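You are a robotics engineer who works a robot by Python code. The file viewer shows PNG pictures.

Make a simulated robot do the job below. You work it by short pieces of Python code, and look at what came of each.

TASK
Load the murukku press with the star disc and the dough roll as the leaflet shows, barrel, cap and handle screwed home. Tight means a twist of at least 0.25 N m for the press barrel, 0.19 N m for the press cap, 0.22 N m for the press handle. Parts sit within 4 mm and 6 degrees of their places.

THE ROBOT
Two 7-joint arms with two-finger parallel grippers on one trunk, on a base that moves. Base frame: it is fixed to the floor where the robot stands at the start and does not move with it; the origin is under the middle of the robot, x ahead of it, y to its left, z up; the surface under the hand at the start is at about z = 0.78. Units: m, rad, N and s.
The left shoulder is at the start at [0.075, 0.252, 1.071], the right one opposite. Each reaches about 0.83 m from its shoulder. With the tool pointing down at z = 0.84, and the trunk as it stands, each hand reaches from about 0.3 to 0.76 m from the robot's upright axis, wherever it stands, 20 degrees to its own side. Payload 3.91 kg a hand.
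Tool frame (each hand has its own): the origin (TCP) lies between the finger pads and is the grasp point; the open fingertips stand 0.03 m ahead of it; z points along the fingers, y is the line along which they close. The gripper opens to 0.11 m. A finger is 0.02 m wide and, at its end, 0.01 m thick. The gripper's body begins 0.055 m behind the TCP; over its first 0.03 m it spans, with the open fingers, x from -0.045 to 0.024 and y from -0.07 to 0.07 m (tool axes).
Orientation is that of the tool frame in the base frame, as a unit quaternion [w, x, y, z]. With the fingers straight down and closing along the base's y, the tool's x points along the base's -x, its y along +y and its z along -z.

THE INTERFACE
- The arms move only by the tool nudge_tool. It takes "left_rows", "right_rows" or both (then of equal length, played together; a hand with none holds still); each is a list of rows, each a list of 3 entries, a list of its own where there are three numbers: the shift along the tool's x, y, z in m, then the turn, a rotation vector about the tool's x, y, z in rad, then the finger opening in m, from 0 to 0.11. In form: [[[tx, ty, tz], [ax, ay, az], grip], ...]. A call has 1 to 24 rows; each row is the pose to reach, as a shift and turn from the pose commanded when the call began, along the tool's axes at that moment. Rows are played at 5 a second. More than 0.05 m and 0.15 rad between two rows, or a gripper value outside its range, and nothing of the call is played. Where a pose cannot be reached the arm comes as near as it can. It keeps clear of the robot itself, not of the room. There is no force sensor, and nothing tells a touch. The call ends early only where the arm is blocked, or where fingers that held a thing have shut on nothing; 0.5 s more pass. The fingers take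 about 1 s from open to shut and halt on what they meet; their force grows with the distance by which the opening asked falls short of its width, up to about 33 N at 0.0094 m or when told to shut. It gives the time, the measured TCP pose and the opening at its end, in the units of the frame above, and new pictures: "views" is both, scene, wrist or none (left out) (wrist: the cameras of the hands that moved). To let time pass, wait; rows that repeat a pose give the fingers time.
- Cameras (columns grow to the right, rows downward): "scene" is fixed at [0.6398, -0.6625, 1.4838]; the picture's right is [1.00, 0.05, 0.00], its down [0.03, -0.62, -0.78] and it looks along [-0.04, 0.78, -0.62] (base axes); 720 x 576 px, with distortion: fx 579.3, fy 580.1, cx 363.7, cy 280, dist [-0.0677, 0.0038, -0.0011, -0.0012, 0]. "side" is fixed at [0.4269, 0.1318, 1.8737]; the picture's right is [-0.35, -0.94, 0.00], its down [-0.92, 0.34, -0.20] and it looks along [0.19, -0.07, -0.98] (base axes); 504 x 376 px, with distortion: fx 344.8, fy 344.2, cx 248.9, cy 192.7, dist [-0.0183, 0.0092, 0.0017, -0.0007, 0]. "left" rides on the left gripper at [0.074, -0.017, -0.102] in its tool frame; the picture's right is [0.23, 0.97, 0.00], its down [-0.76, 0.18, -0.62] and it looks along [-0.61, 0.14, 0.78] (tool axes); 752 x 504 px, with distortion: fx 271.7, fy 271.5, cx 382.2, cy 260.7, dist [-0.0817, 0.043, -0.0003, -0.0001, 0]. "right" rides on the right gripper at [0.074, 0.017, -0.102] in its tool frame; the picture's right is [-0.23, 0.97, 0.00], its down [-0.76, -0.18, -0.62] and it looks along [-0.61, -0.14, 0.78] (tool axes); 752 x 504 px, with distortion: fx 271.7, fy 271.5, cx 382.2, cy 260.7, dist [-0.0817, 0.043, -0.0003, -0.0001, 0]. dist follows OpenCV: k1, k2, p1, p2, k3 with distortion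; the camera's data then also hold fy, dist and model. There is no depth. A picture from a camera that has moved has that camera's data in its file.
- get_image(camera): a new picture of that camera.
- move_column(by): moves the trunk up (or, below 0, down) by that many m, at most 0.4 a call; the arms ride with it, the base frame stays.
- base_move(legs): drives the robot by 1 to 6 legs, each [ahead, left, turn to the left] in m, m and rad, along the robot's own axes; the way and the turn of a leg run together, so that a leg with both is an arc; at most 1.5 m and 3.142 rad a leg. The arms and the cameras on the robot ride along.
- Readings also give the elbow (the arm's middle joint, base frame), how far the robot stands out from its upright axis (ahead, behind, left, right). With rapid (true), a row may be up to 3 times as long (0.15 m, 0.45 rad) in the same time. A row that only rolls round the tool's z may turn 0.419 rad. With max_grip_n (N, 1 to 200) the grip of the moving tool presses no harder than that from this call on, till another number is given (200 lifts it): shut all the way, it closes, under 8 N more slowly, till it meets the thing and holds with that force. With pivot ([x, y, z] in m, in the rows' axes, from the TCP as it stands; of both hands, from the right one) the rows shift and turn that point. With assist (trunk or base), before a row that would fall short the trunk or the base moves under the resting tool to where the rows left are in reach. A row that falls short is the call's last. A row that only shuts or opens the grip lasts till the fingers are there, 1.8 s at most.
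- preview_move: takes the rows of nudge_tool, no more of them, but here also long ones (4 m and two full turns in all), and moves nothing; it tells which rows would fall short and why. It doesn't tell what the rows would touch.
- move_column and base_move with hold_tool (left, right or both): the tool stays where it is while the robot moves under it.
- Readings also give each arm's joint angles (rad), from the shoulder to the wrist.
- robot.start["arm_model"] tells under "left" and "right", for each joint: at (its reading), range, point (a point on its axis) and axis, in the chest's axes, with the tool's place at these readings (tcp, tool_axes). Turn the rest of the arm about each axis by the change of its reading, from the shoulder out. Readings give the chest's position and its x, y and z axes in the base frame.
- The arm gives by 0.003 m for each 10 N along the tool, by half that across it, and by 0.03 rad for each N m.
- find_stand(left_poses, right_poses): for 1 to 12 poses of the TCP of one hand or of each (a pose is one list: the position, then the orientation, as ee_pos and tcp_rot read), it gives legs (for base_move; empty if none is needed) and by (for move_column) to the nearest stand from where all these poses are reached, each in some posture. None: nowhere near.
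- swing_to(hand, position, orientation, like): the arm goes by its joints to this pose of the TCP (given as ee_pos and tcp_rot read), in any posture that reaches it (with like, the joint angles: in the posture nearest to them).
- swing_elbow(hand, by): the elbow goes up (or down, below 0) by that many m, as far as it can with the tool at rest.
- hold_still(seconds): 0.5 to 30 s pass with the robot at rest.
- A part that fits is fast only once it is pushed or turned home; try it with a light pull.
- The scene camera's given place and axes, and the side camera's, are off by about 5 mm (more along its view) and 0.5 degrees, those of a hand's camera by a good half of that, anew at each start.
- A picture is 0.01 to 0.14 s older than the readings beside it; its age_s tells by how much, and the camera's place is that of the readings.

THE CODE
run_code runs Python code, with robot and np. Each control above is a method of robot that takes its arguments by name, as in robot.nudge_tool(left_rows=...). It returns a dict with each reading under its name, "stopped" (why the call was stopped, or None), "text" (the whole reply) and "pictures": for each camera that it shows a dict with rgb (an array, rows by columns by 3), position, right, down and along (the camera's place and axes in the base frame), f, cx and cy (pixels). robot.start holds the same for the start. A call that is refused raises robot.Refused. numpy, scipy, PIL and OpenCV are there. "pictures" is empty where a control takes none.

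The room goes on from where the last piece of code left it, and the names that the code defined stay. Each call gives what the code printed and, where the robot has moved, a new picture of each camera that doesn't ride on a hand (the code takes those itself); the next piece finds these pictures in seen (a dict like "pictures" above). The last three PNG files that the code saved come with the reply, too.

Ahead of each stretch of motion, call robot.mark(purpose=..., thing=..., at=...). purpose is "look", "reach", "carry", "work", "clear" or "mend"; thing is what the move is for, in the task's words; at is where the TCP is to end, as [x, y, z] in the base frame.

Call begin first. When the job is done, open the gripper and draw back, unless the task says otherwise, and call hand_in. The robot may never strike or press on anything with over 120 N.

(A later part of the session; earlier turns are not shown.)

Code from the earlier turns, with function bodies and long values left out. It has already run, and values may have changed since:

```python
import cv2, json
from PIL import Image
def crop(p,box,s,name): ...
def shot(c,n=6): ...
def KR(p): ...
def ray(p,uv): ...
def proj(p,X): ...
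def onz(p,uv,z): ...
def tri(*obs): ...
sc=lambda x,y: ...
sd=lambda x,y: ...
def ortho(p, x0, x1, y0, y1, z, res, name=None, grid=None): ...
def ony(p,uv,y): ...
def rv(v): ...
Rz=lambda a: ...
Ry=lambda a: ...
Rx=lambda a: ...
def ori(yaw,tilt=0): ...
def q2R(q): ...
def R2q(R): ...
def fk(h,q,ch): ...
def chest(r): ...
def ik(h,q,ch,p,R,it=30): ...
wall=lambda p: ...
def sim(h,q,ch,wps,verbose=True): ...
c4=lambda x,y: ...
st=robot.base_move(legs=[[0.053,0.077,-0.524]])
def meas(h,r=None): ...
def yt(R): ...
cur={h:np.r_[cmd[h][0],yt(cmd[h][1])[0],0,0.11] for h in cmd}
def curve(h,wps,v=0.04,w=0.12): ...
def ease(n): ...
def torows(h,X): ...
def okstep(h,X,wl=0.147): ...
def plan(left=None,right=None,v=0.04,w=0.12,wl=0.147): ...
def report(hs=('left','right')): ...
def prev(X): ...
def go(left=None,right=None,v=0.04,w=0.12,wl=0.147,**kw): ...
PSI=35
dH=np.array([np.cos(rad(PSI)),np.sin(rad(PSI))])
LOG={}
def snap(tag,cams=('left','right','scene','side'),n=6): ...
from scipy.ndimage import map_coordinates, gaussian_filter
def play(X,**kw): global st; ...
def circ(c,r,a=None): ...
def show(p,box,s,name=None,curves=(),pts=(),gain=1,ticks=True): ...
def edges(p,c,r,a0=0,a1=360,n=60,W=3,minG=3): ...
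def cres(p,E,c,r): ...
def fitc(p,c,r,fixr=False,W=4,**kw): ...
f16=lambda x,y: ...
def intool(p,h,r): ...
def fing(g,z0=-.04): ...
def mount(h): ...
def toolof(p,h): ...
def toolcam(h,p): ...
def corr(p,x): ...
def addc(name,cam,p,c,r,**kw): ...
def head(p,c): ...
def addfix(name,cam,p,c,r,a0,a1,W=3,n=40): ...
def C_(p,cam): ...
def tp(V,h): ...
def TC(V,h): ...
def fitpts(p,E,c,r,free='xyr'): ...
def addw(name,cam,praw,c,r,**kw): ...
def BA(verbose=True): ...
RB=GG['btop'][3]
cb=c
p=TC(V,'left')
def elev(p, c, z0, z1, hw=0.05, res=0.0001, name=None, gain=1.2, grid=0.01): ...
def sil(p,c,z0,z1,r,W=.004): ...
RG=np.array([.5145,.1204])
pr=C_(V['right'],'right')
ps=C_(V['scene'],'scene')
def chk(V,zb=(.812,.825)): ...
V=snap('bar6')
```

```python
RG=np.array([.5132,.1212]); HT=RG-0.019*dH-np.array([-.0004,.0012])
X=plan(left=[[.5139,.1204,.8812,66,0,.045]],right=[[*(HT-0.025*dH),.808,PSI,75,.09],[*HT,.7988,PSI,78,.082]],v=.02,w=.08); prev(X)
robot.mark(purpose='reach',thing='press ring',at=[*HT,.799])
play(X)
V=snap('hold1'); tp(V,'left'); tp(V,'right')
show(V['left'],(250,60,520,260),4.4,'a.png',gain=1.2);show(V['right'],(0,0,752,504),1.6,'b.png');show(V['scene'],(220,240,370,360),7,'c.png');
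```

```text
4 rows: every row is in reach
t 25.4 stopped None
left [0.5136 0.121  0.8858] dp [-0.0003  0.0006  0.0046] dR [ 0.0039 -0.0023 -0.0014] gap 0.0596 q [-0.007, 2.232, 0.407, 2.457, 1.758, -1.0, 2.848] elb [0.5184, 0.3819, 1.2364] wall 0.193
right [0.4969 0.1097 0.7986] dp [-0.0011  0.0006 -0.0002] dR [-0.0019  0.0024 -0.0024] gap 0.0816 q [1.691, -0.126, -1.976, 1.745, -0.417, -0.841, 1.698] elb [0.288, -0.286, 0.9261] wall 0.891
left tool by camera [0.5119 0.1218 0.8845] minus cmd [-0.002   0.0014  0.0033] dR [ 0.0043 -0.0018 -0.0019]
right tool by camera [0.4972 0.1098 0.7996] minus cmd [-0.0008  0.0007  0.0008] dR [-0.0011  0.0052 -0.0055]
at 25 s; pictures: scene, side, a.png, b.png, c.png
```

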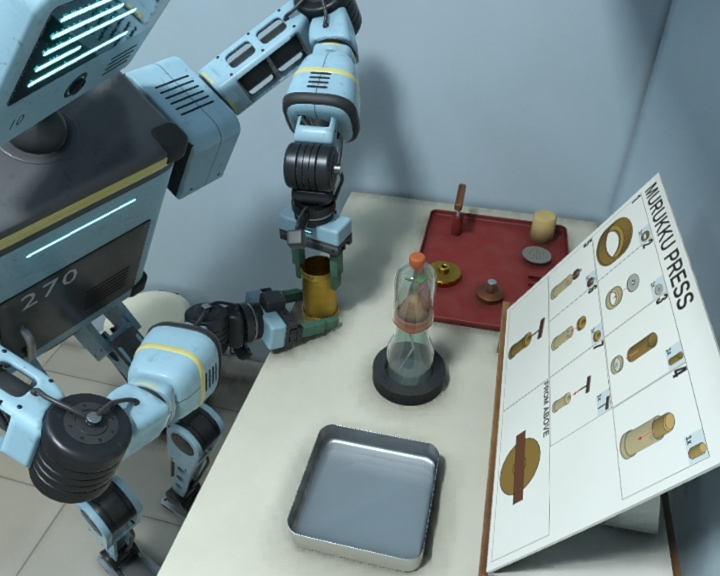

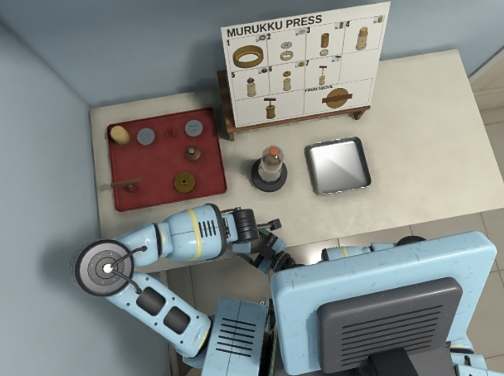

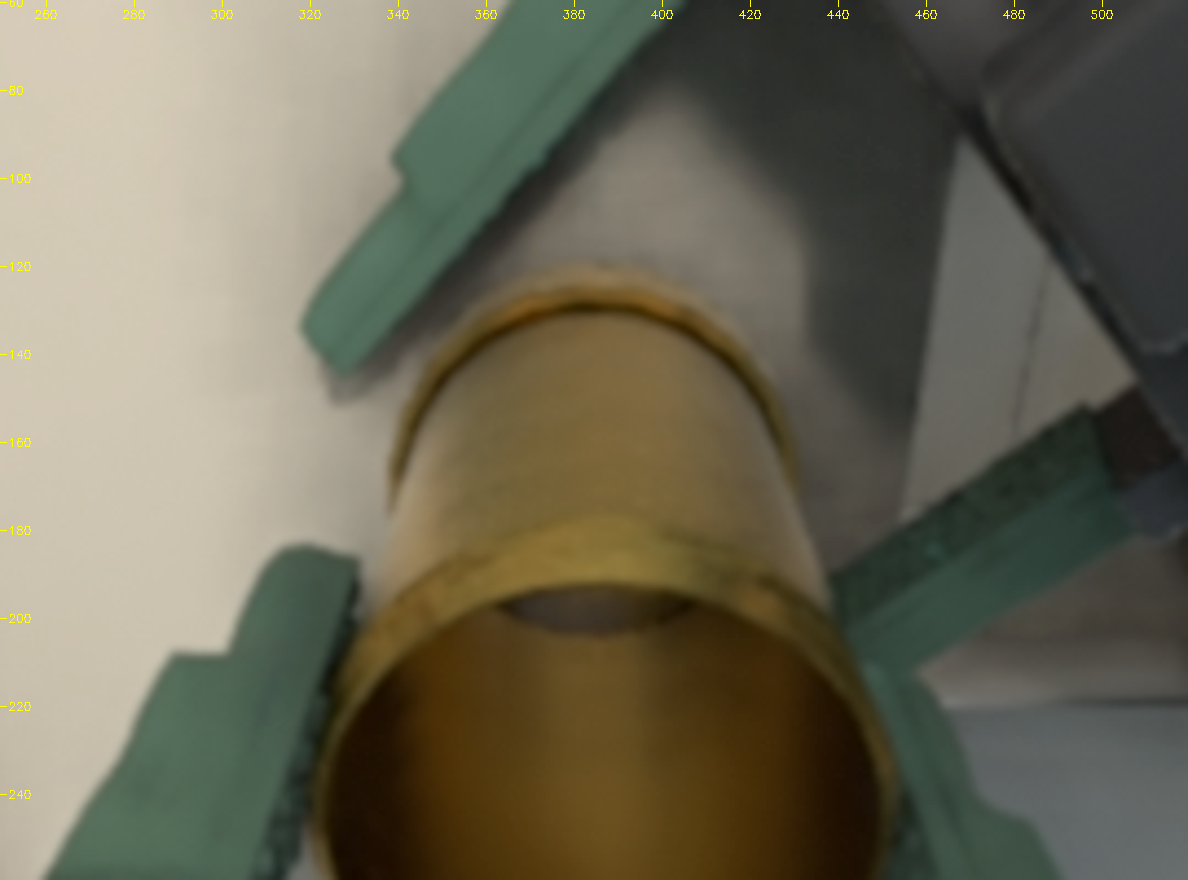

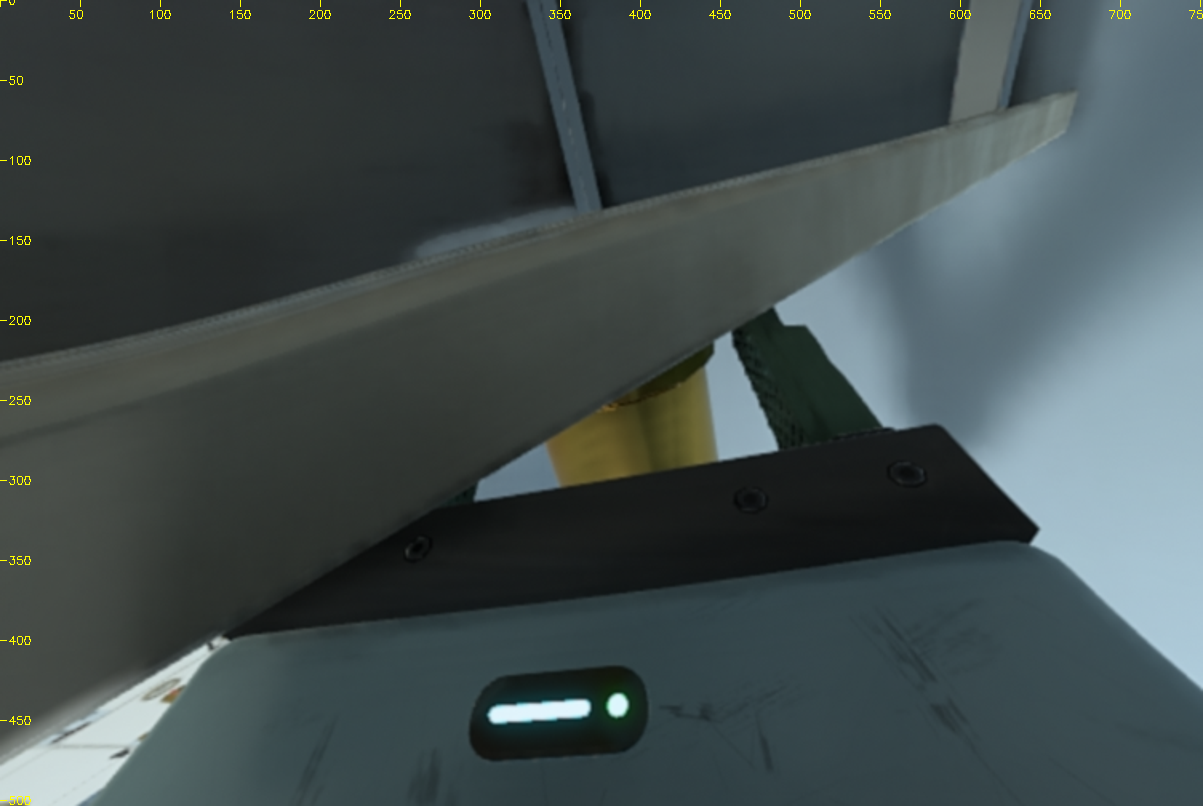

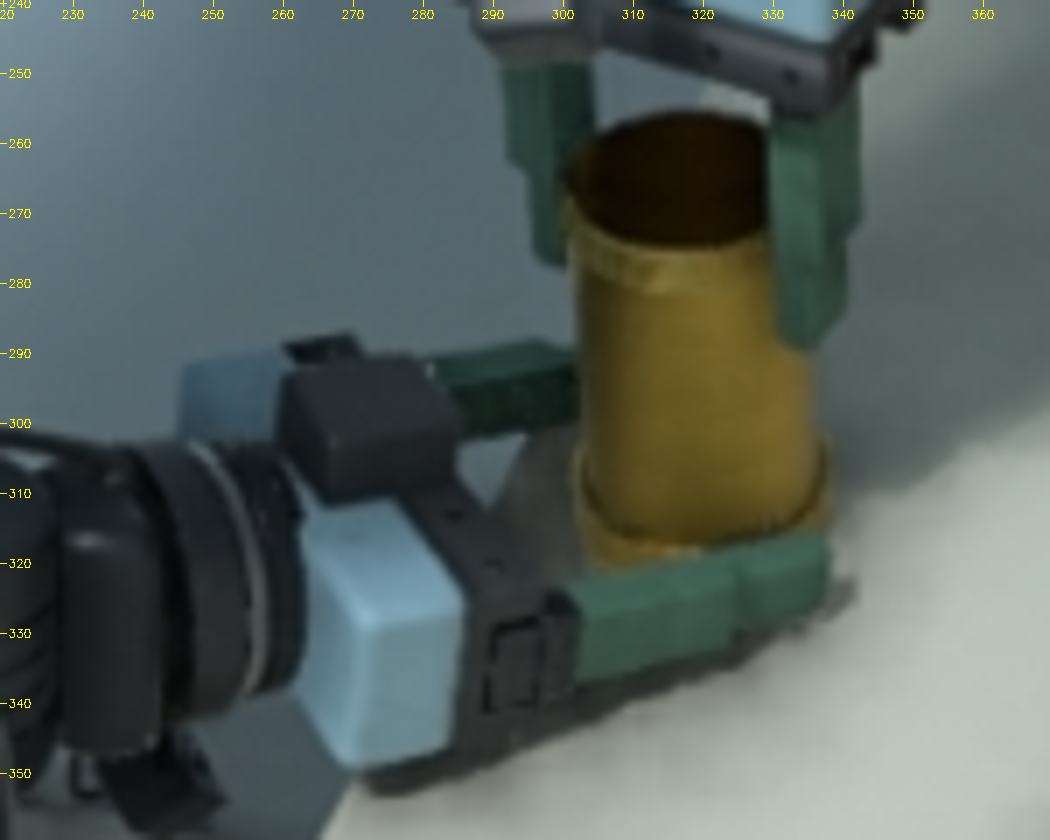

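```python
pr=C_(V['right'],'right'); tr,Rr_=toolof(V['right'],'right'); cc=(tr+Rr_[:,2]*.02)[:2]
o=sil(pr,cc,.822,.830,.030); print(o)
elev(pr,cc,.79,.86,name='a.png')
lat=o[0]
if abs(lat)<.003:
    HT=HT+lat*o[2]
    a=[*HT,.7985,PSI,78]
    play({'right':np.array([a+[.076],a+[.045]])},max_grip_n=33)
    V=snap('hold2'); tp(V,'left'); tp(V,'right')
    show(V['left'],(250,60,520,320),4,'b.png',gain=1.2)
def roll(h,ang,dz,step=22,xy=None,first=(5,13)):
    # rows that roll clockwise (seen from above) by ang degrees and sink by dz
    A=[0]
    while A[-1]<abs(ang)-1e-6:
        k=len(A)-1; s=first[k] if k<len(first) else step; A.append(min(abs(ang),A[-1]+s))
    A=np.array(A[1:]); X=np.tile(cur[h],(len(A),1)); X[:,3]-=np.sign(ang)*A; X[:,2]-=dz*A/abs(ang)
    if xy is not None: X[:,:2]=xy
    return {h:X}
X=roll('left',180,.001); prev(X)
```

```text
(np.float64(-0.0002), np.float64(0.0299), array([ 0.4598, -0.888 ]))
t 26.4 stopped None
right [0.4975 0.1107 0.7996] dp [-0.0004  0.0014  0.0011] dR [-0.0025  0.0036 -0.0056] gap 0.0659 q [1.695, -0.126, -1.974, 1.749, -0.414, -0.843, 1.695] elb [0.2882, -0.2897, 0.9288] wall 0.895
left tool by camera [0.5119 0.1217 0.8845] minus cmd [-0.002   0.0013  0.0033] dR [ 0.0041 -0.0018 -0.0021]
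right tool by camera [0.4975 0.1093 0.8012] minus cmd [-0.0005 -0.      0.0027] dR [-0.0026  0.0029 -0.0042]
10 rows: every row is in reach
at 26 s; pictures: scene, side, a.png, b.png
```

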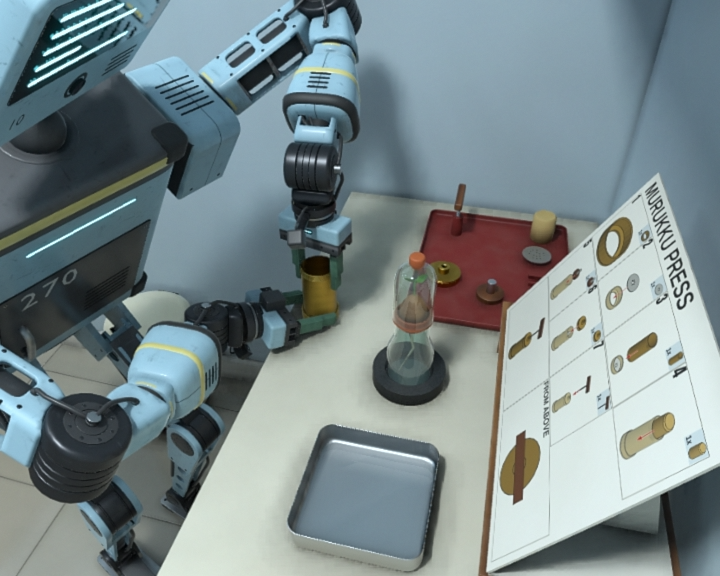

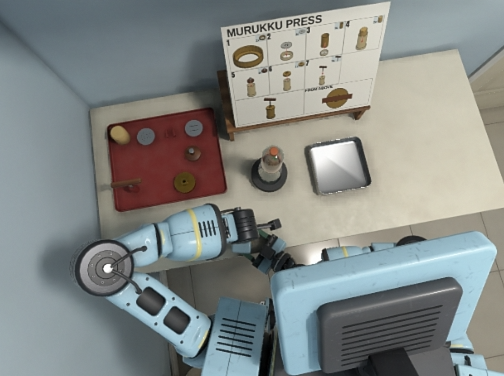

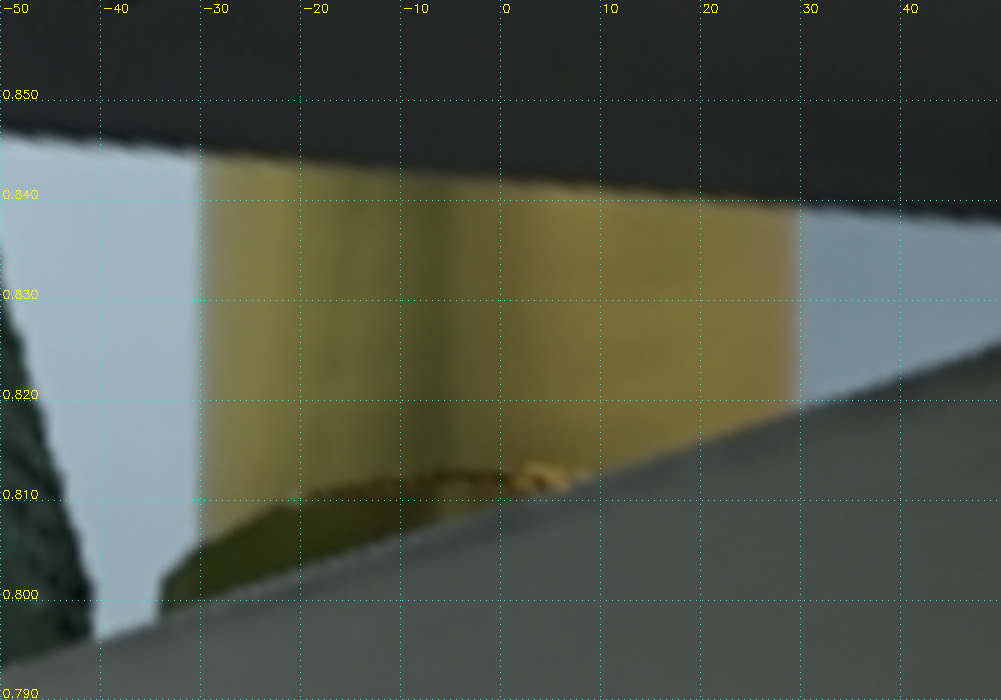

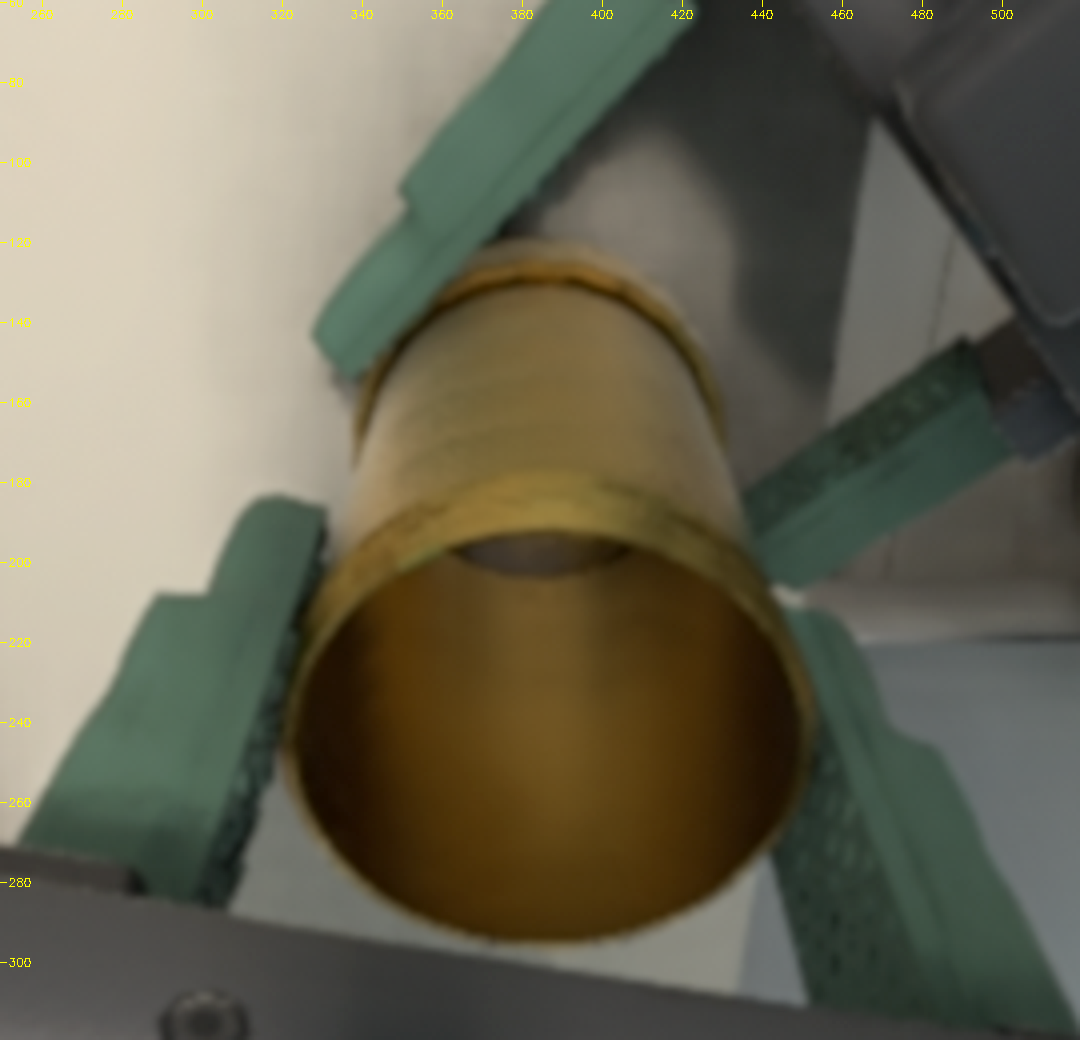

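```python
robot.mark(purpose='work',thing='press barrel',at=[.514,.1204,.879])
play(roll('left',216,.0012))
V=snap('scr1'); tp(V,'left'); tp(V,'right')
show(V['left'],(250,60,520,320),4,'b.png',gain=1.2)
elev(C_(V['right'],'right'),cc,.79,.86,name='a.png');
```

```text
t 29.1 stopped None
left [0.513  0.1203 0.8847] dp [-0.0009 -0.0001  0.0047] dR [ 0.003  -0.0033  0.0003] gap 0.0596 q [-0.141, 2.096, 0.579, 2.457, 1.693, -1.154, -0.89] elb [0.528, 0.4022, 1.1981] wall 0.171
left tool by camera [0.5144 0.119  0.883 ] minus cmd [ 0.0005 -0.0014  0.003 ] dR [ 0.0028 -0.0028  0.0001]
right tool by camera [0.4985 0.1098 0.8017] minus cmd [0.0006 0.0005 0.0032] dR [-0.0001  0.0028 -0.007 ]
at 29 s; pictures: scene, side, b.png, a.png
```

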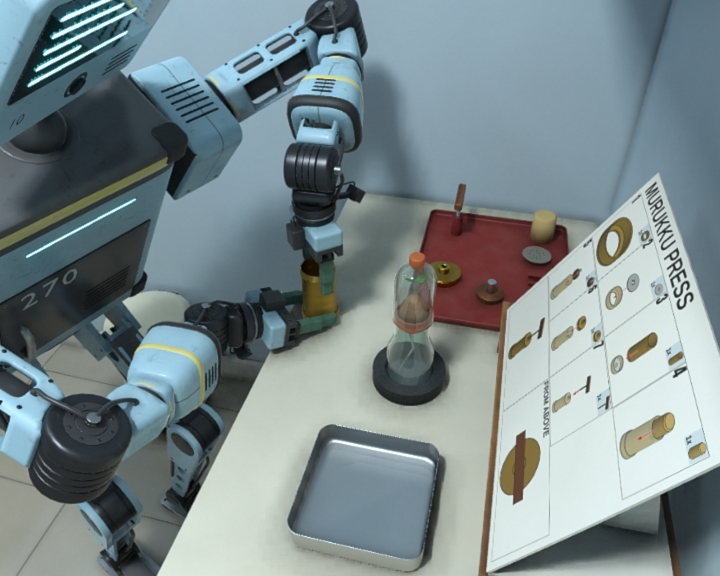

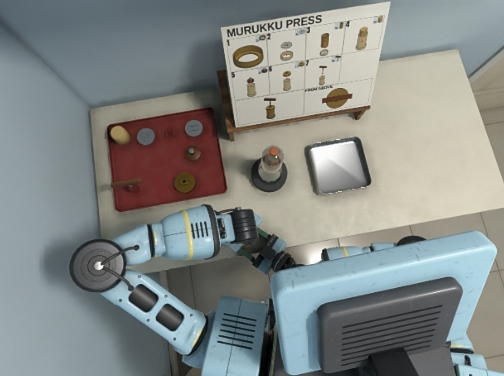

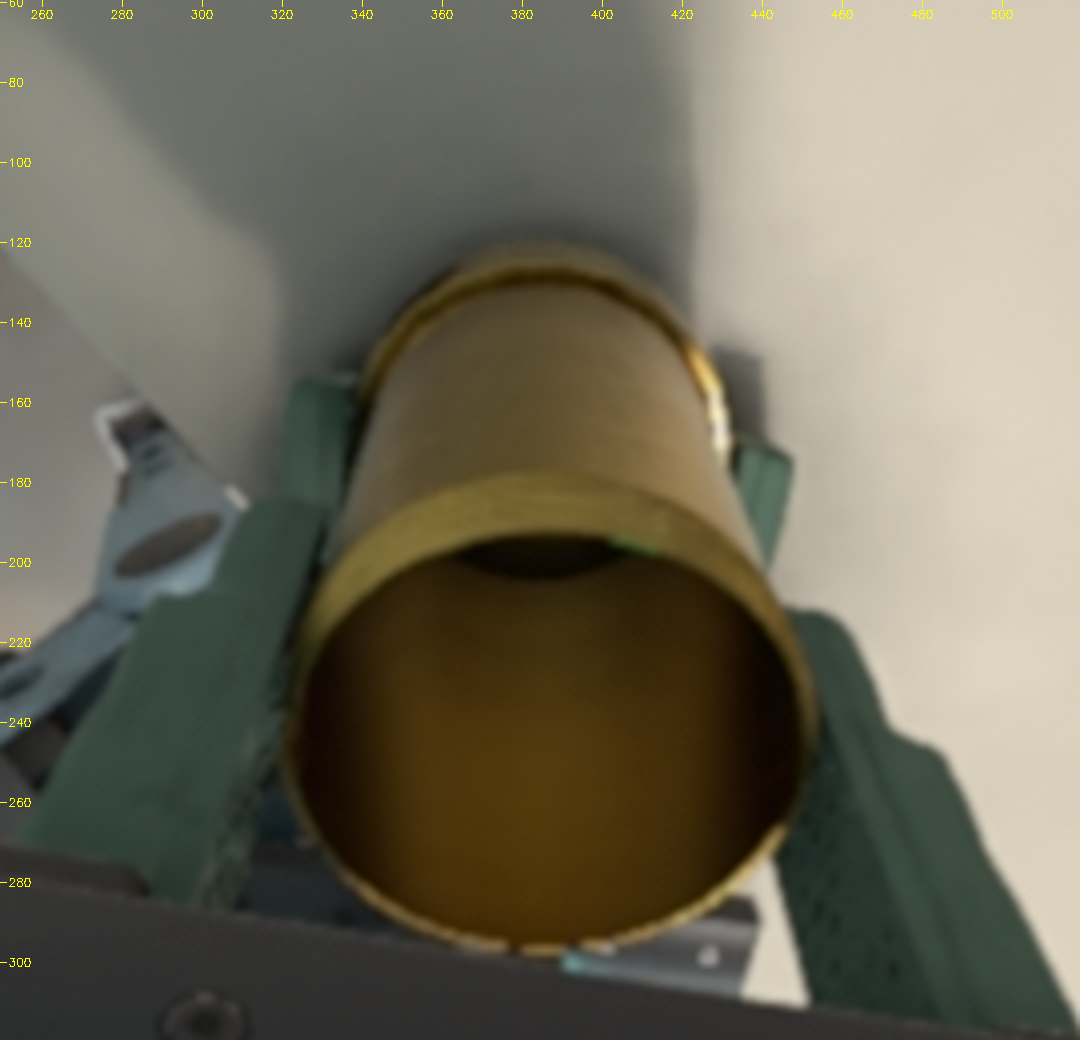

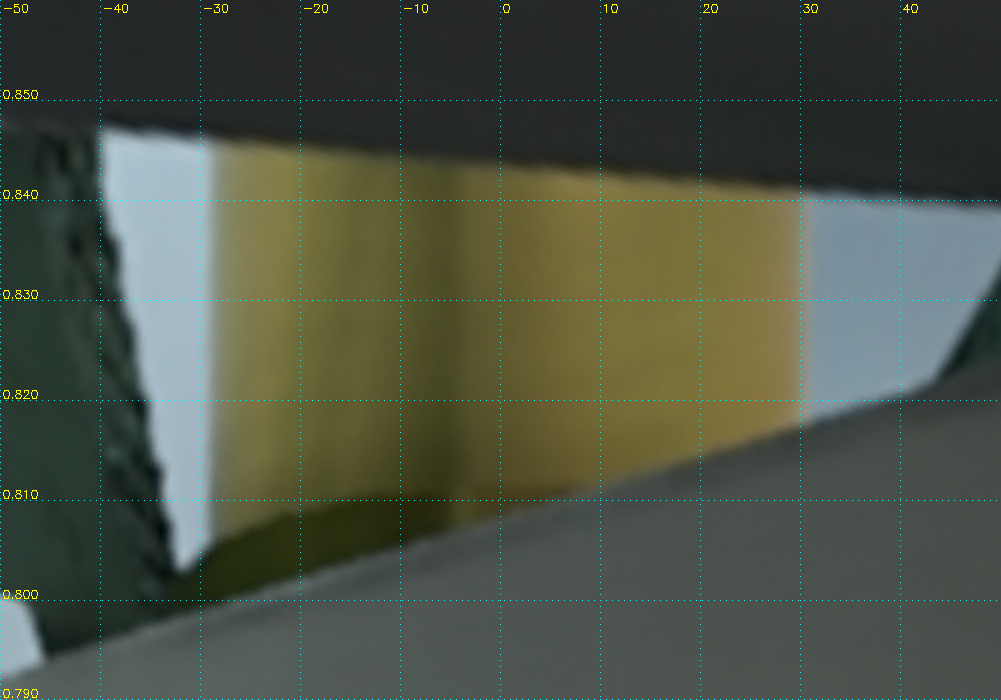

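```python
X=roll('left',116,.0004); prev(X); play(X)
V=snap('scr2'); tp(V,'left'); tp(V,'right')
show(V['left'],(250,60,520,320),4,'b.png',gain=1.2)
elev(C_(V['right'],'right'),cc,.79,.86,name='a.png');
```

```text
7 rows: every row is in reach
t 30.9 stopped None
left [0.5134 0.1186 0.8826] dp [-0.0005 -0.0018  0.003 ] dR [ 0.0001 -0.0028  0.0023] gap 0.0596 q [-0.18, 2.072, 0.632, 2.459, 1.681, -1.189, -2.906] elb [0.5334, 0.4073, 1.1856] wall 0.165
left tool by camera [0.5121 0.1208 0.8811] minus cmd [-0.0018  0.0004  0.0015] dR [ 0.001  -0.003   0.0007]
right tool by camera [0.4959 0.1104 0.8009] minus cmd [-0.0021  0.0011  0.0024] dR [-0.0026  0.0026 -0.005 ]
at 31 s; pictures: scene, side, b.png, a.png
```

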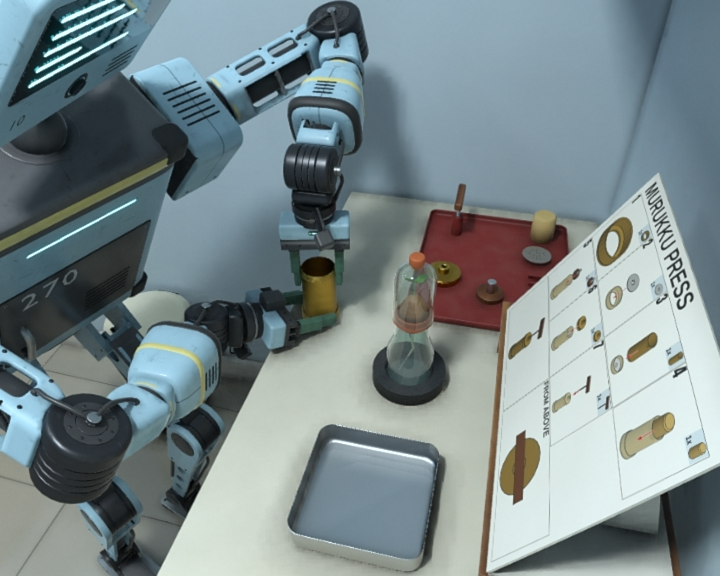

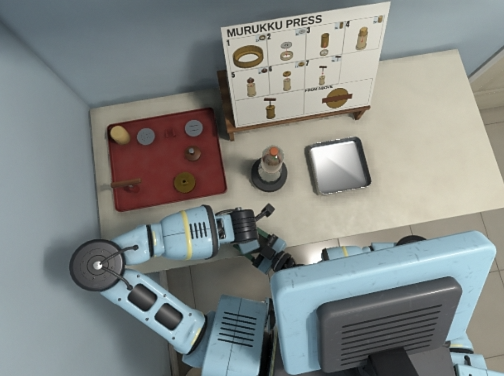

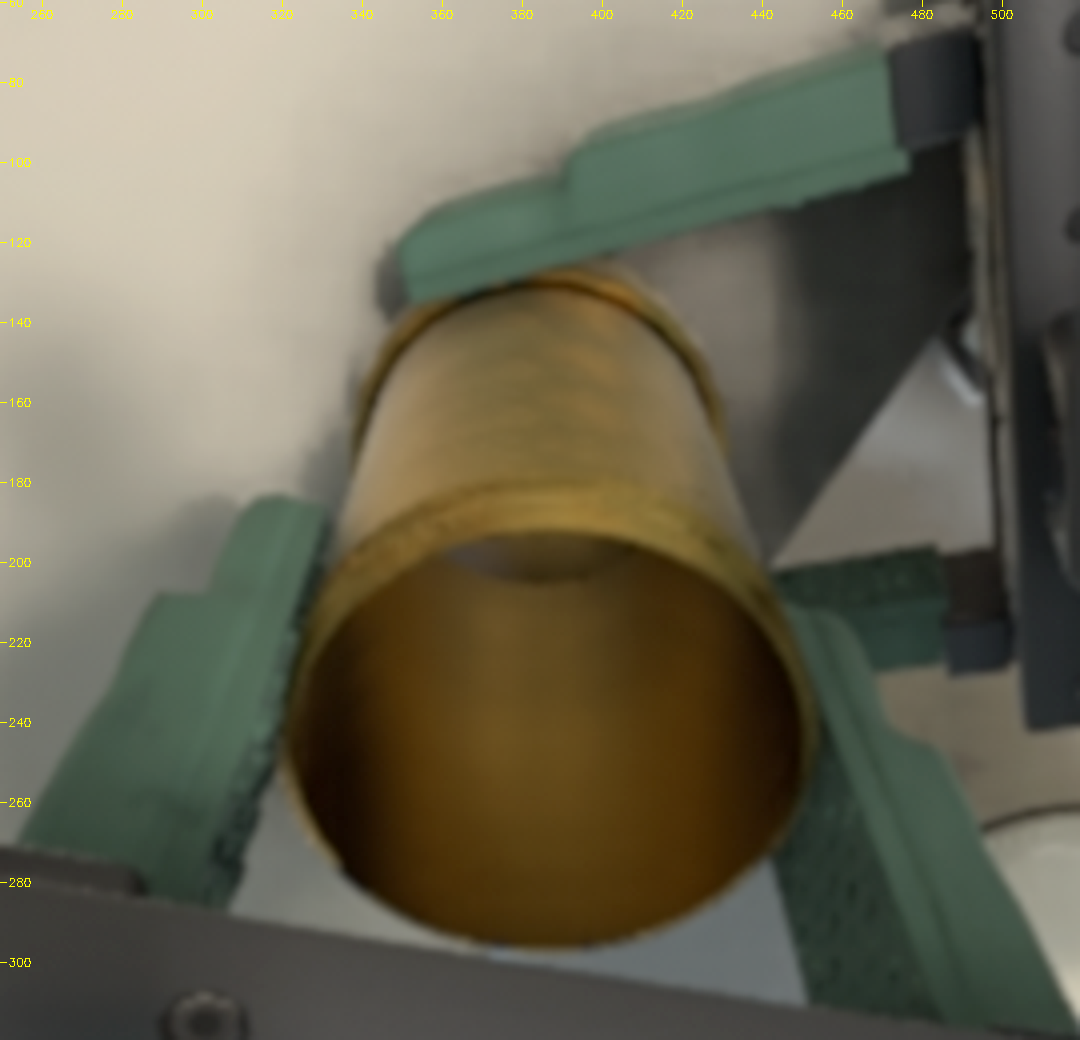

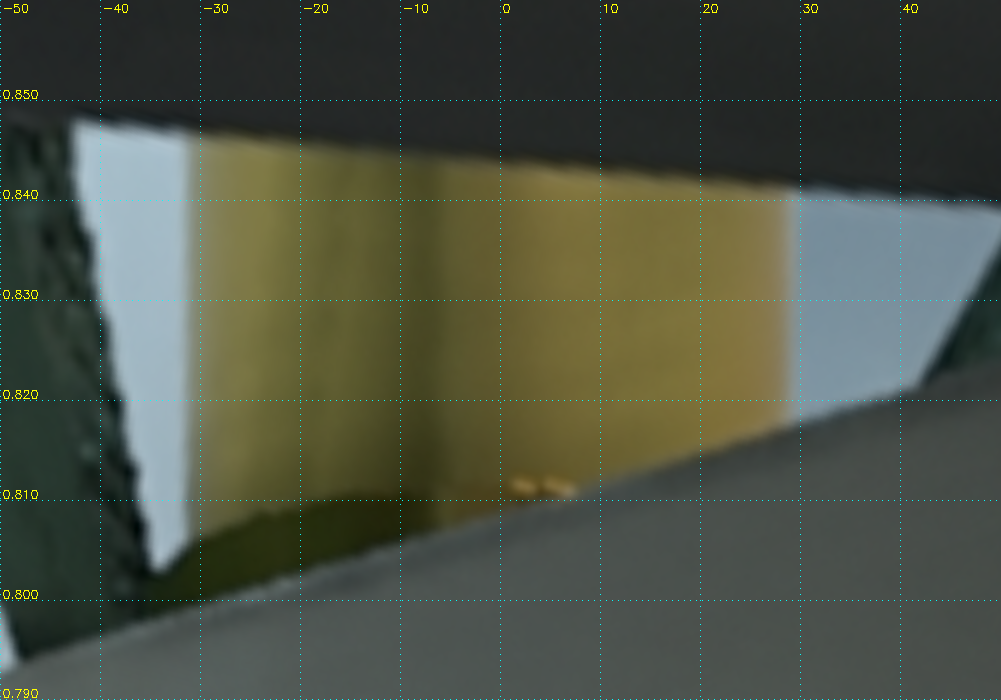

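```python
def regrip(h,ang,gopen,gshut,z,xy=None,**kw):
    a=cur[h].copy(); a[2]=z; a[5]=gopen
    if xy is not None: a[:2]=xy
    sv=cur[h].copy(); cur[h]=a; R_=roll(h,-ang,0,first=(10,))[h]; cur[h]=sv
    b=R_[-1].copy(); b[5]=gshut
    a0=sv.copy(); a0[5]=gopen
    play({h:np.vstack([a0,R_,b])},**kw)
regrip('left',274,.072,.045,.8815,max_grip_n=20)
V=snap('scr3'); tp(V,'left'); tp(V,'right')
p=TC(V,'left'); c,r,E,e=fitc(p,cb,RB,fixr=True,W=2.5,a0=-120,a1=100); print(c,e)
play(roll('left',150,.003))
V=snap('scr4'); tp(V,'left'); tp(V,'right')
p=TC(V,'left'); c,r,E,e=fitc(p,cb,RB,fixr=True,W=2.5,a0=-120,a1=100); print(c,e)
show(V['left'],(250,60,520,320),4,'b.png',gain=1.2)
elev(C_(V['right'],'right'),cc,.79,.86,name='a.png');
```

```text
t 35.2 stopped None
left [0.5129 0.1219 0.8808] dp [-0.001   0.0015 -0.0007] dR [ 0.0021 -0.0019  0.0026] gap 0.0593 q [-0.044, 2.194, 0.443, 2.463, 1.723, -1.033, 1.859] elb [0.5229, 0.3892, 1.2261] wall 0.185
left tool by camera [0.5129 0.1228 0.8811] minus cmd [-0.001   0.0024 -0.0004] dR [ 0.0008 -0.002   0.0039]
right tool by camera [0.4978 0.1111 0.8006] minus cmd [-0.0001  0.0019  0.0021] dR [-0.0038  0.0057 -0.0041]
[-0.0016  0.0002 -0.0046] 0.2004285885393274
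t 37.2 stopped None
left [0.5145 0.1207 0.881 ] dp [0.0006 0.0003 0.0025] dR [ 0.0032 -0.0031  0.0012] gap 0.0593 q [-0.124, 2.115, 0.55, 2.459, 1.689, -1.129, -0.747] elb [0.5288, 0.3984, 1.2001] wall 0.175
left tool by camera [0.5151 0.1205 0.8799] minus cmd [0.0012 0.0001 0.0014] dR [ 0.0025 -0.005   0.0006]
right tool by camera [0.4982 0.1089 0.8008] minus cmd [ 0.0003 -0.0004  0.0023] dR [-0.0002 -0.0005 -0.0069]
[-0.0012  0.     -0.0059] 0.2647079307727959
at 37 s; pictures: scene, side, b.png, a.png
```

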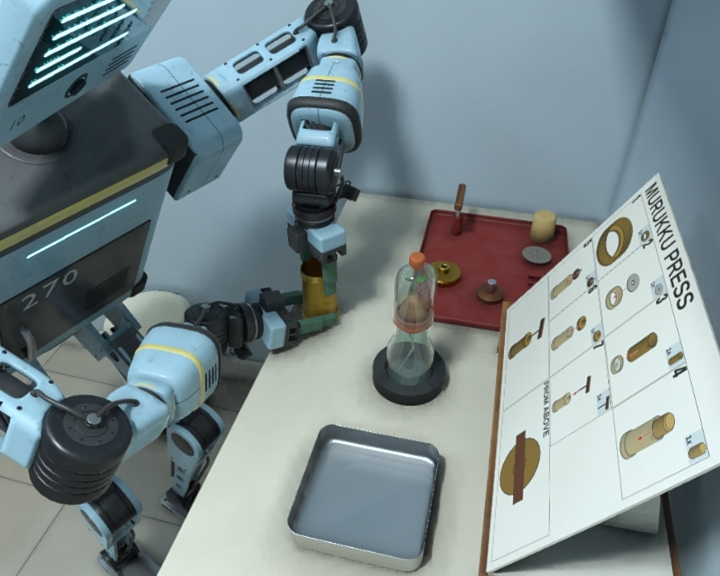

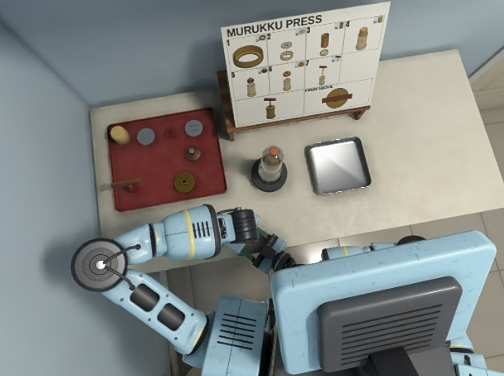

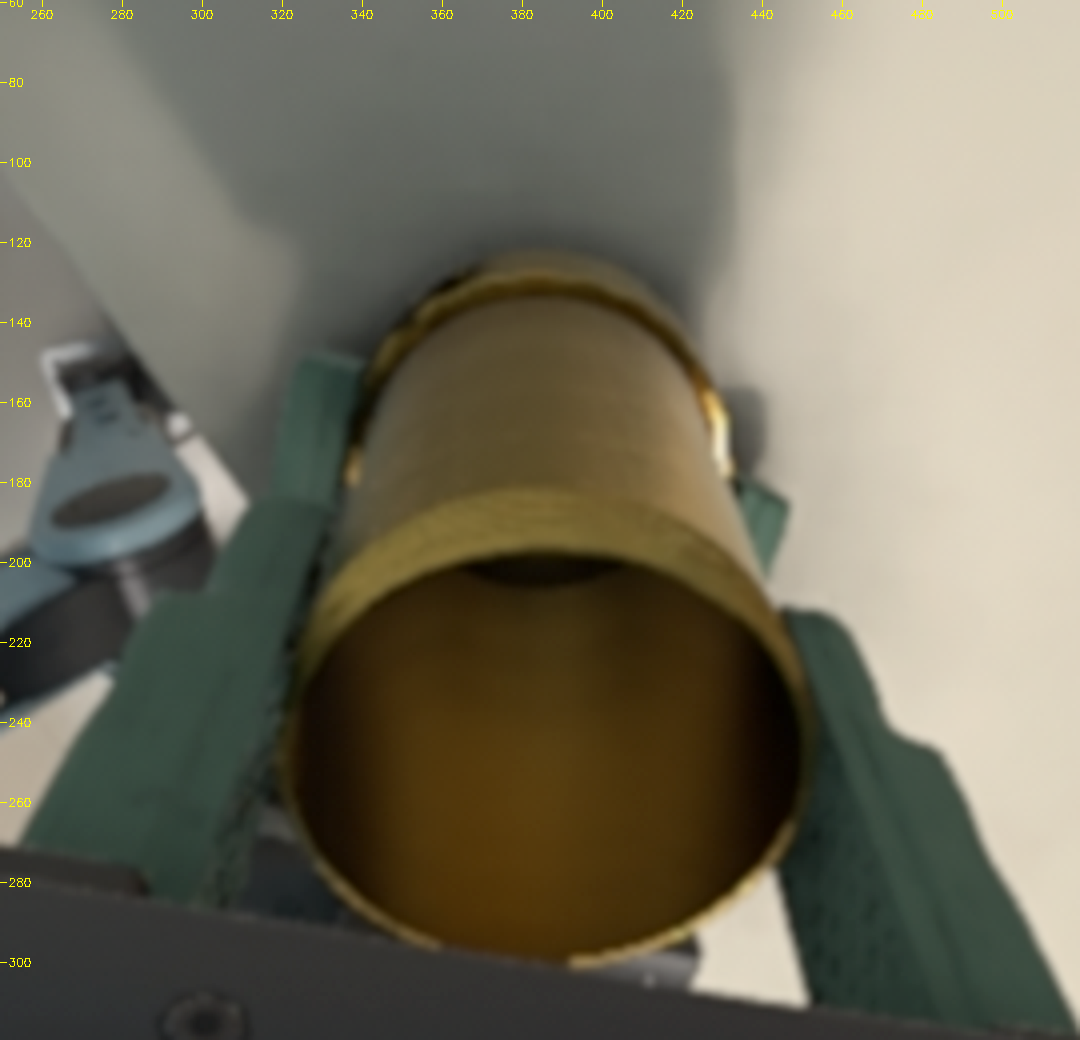

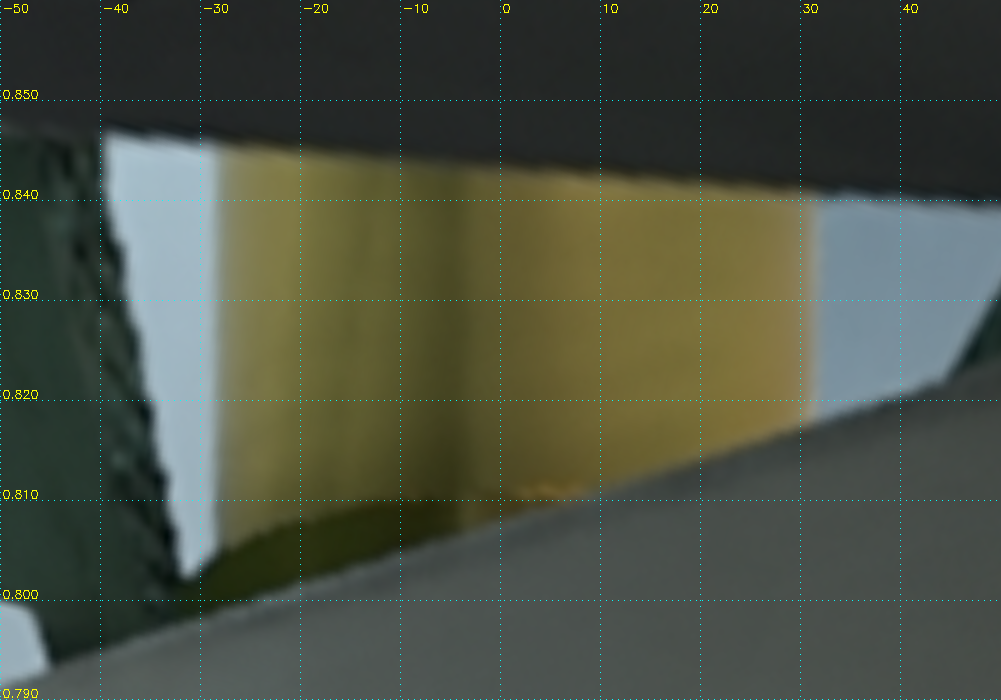

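```python
ims=[]
for k in ['bar3','bar6','hold2','scr1','scr2','scr3','scr4']:
    p=TC(LOG[k],'left'); E=edges(p,[-.0007,0,-.0045],RB,a0=-70,a1=50,W=4); c,r,res=fitpts(p,E,[0,0,-.004],RB,'xy')
    E2=edges(p,[-.0007,0,-.0045],RB,a0=-180,a1=180,W=3,n=120); c2,_,_=fitpts(p,E2,c,RB,'xyz')
    s=LOG[k]['st']; f=fk('left',s['left_joint angles'],chest(s))
    print(k,c,c2,'toolz',round(toolof(LOG[k]['left'],'left')[0][2],4),s['left_ee_pos'][2],'cmd',LOG[k]['cur']['left'][2],'gap',s['left_finger_gap'],s['right_finger_gap'])
a=show(LOG['scr3']['left'],(310,110,460,310),4.5,gain=1.5);b=show(LOG['scr4']['left'],(310,110,460,310),4.5,gain=1.5);Image.fromarray(np.hstack([a,b])).save('a.png')
ims=[show(LOG[k]['right'],(330,205,470,305),4.5,gain=1.3) for k in ['hold2','scr1','scr2','scr4']];Image.fromarray(np.vstack([np.hstack(ims[:2]),np.hstack(ims[2:])])).save('b.png')
ims=[show(LOG[k]['scene'],(285,245,350,335),5,gain=1.3) for k in ['hold2','scr1','scr2','scr4']];Image.fromarray(np.hstack(ims)).save('c.png')
```

```text
bar3 [-0.0002  0.0002 -0.004 ] [-0.0003  0.0001 -0.0039] toolz 0.8796 0.8801 cmd 0.883 gap 0.0596 0.0963
bar6 [-0.0003  0.     -0.004 ] [-0.0004  0.0001 -0.0038] toolz 0.8856 0.886 cmd 0.8855 gap 0.0596 0.0963
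hold2 [-0.0003 -0.0001 -0.004 ] [-0.0004  0.0001 -0.0039] toolz 0.8845 0.8852 cmd 0.8812 gap 0.0596 0.0659
scr1 [-0.0002  0.     -0.004 ] [-0.0001 -0.     -0.0043] toolz 0.883 0.8847 cmd 0.88 gap 0.0596 0.0658
scr2 [-0.0001  0.     -0.004 ] [ 0.0004 -0.0001 -0.0056] toolz 0.8811 0.8826 cmd 0.8796 gap 0.0596 0.0658
scr3 [-0.0019  0.0003 -0.004 ] [-0.0009  0.     -0.0063] toolz 0.8811 0.8808 cmd 0.8815 gap 0.0593 0.0658
scr4 [-0.0019  0.0002 -0.004 ] [-0.0012  0.     -0.0058] toolz 0.8799 0.881 cmd 0.8785 gap 0.0593 0.0658
at 37 s; pictures: a.png, b.png, c.png
```

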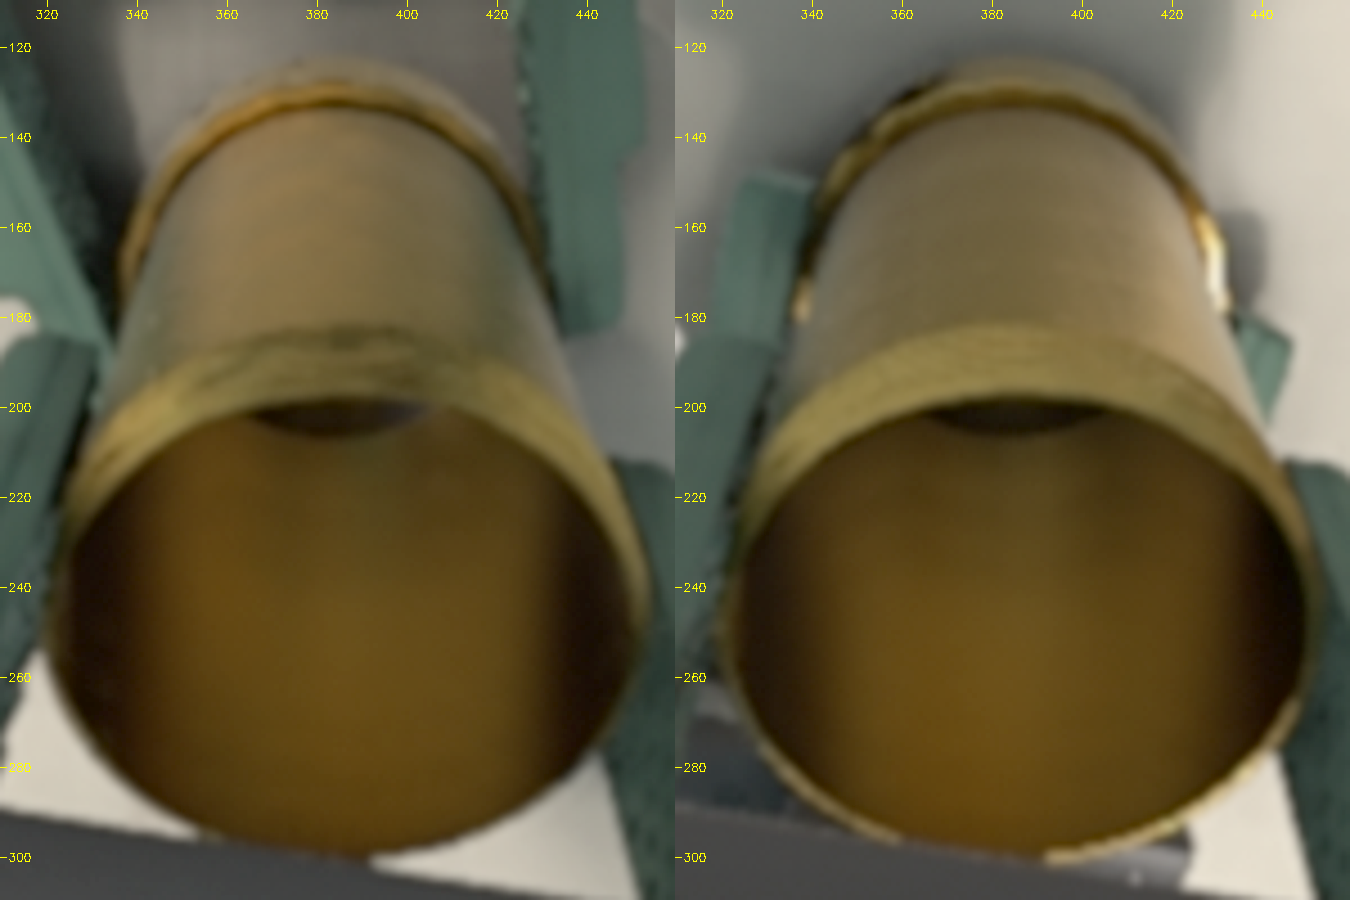

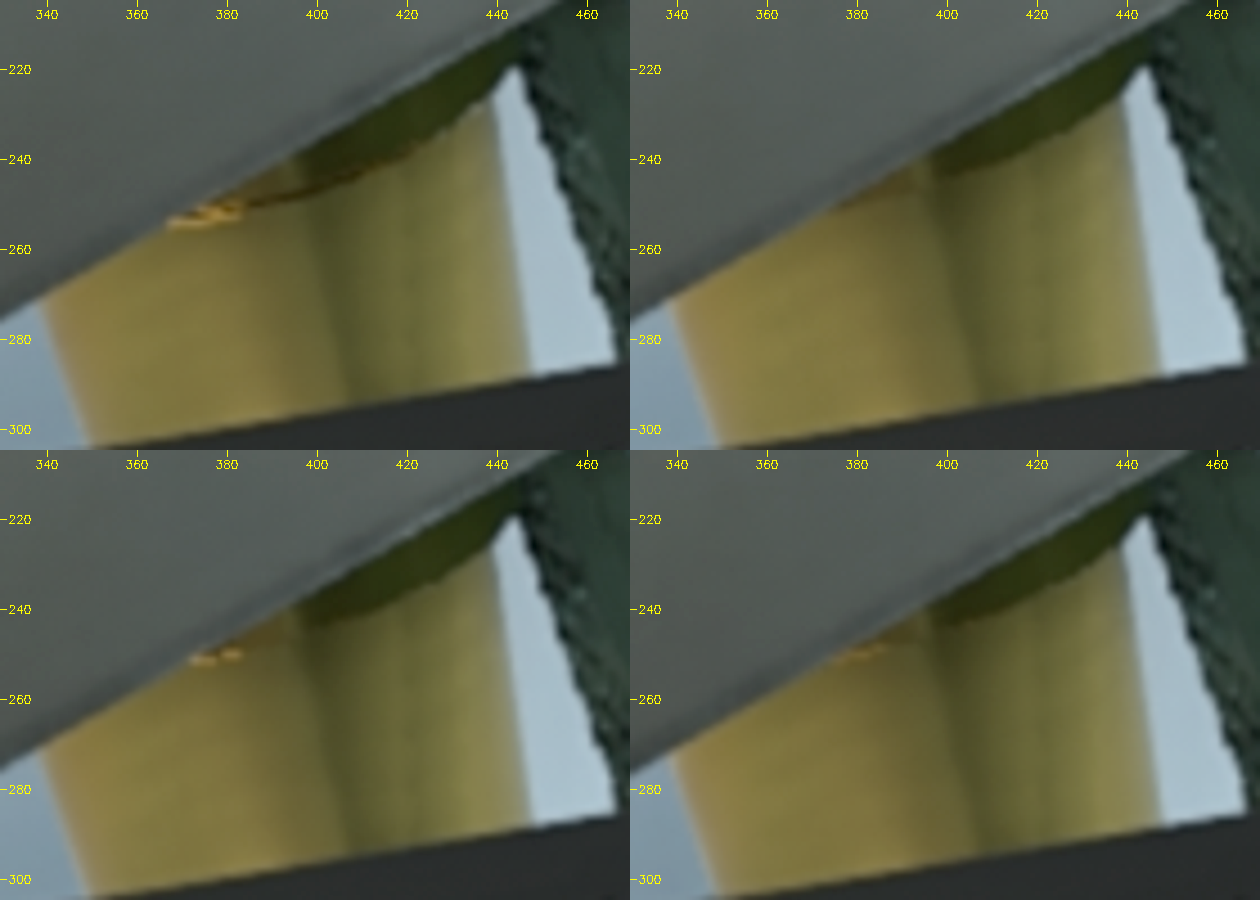

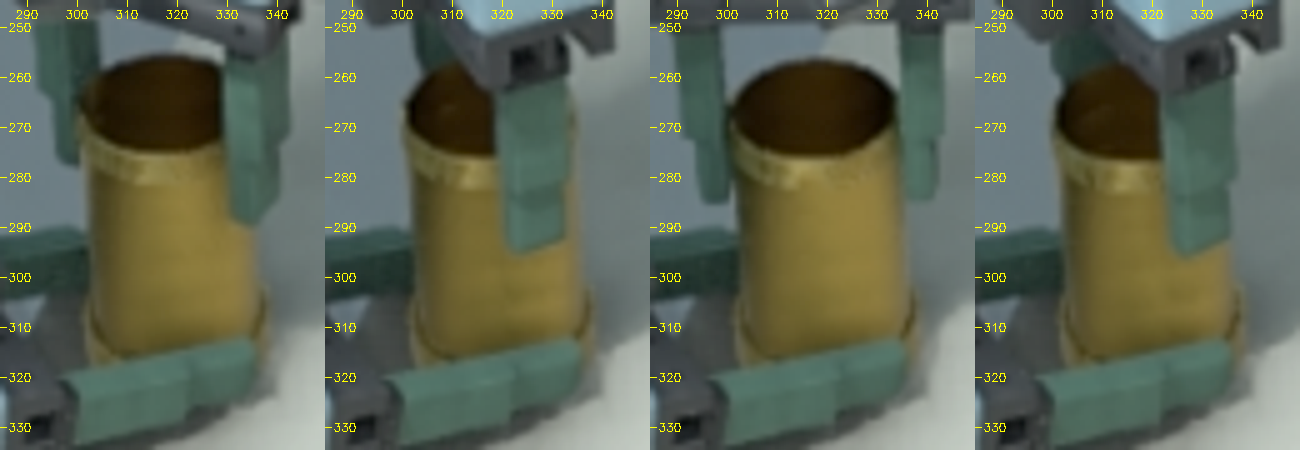

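```python
def bchk(tag):
    global V
    V=snap(tag); tp(V,'left'); tp(V,'right')
    p=TC(V,'left'); E=edges(p,[-.0007,0,-.0045],RB,a0=-70,a1=50,W=7); c,r,res=fitpts(p,E,[0,0,-.004],RB,'xy')
    E2=edges(p,c,RB,a0=-180,a1=180,W=3,n=120); c2,_,_=fitpts(p,E2,c,RB,'xyz'); print('in tool',c,c2,'right q',st['right_joint angles'],st['right_finger_gap'])
    a=show(V['left'],(290,100,480,310),4,gain=1.3);b=show(V['right'],(310,150,470,360),4,gain=1.3);Image.fromarray(np.hstack([a,b])).save('a.png')
play(roll('left',124,.0012,step=18)); bchk('scr5')
```

```text
t 39.2 stopped None
left [0.5142 0.1195 0.8805] dp [ 0.0003 -0.0009  0.0032] dR [-0.0014 -0.0015 -0.0048] gap 0.0593 q [-0.185, 2.077, 0.623, 2.457, 1.674, -1.175, -2.909] elb [0.5329, 0.4031, 1.1853] wall 0.170
left tool by camera [0.5126 0.1197 0.8792] minus cmd [-0.0013 -0.0007  0.0019] dR [-0.0031 -0.0015 -0.0042]
right tool by camera [0.4957 0.1084 0.7999] minus cmd [-0.0022 -0.0009  0.0014] dR [-0.0029  0.0043 -0.0023]
in tool [-0.0019  0.0001 -0.004 ] [-0.001  -0.0001 -0.0063] right q [1.7, -0.126, -1.974, 1.752, -0.407, -0.845, 1.691] 0.0658
at 39 s; pictures: scene, side, a.png
```

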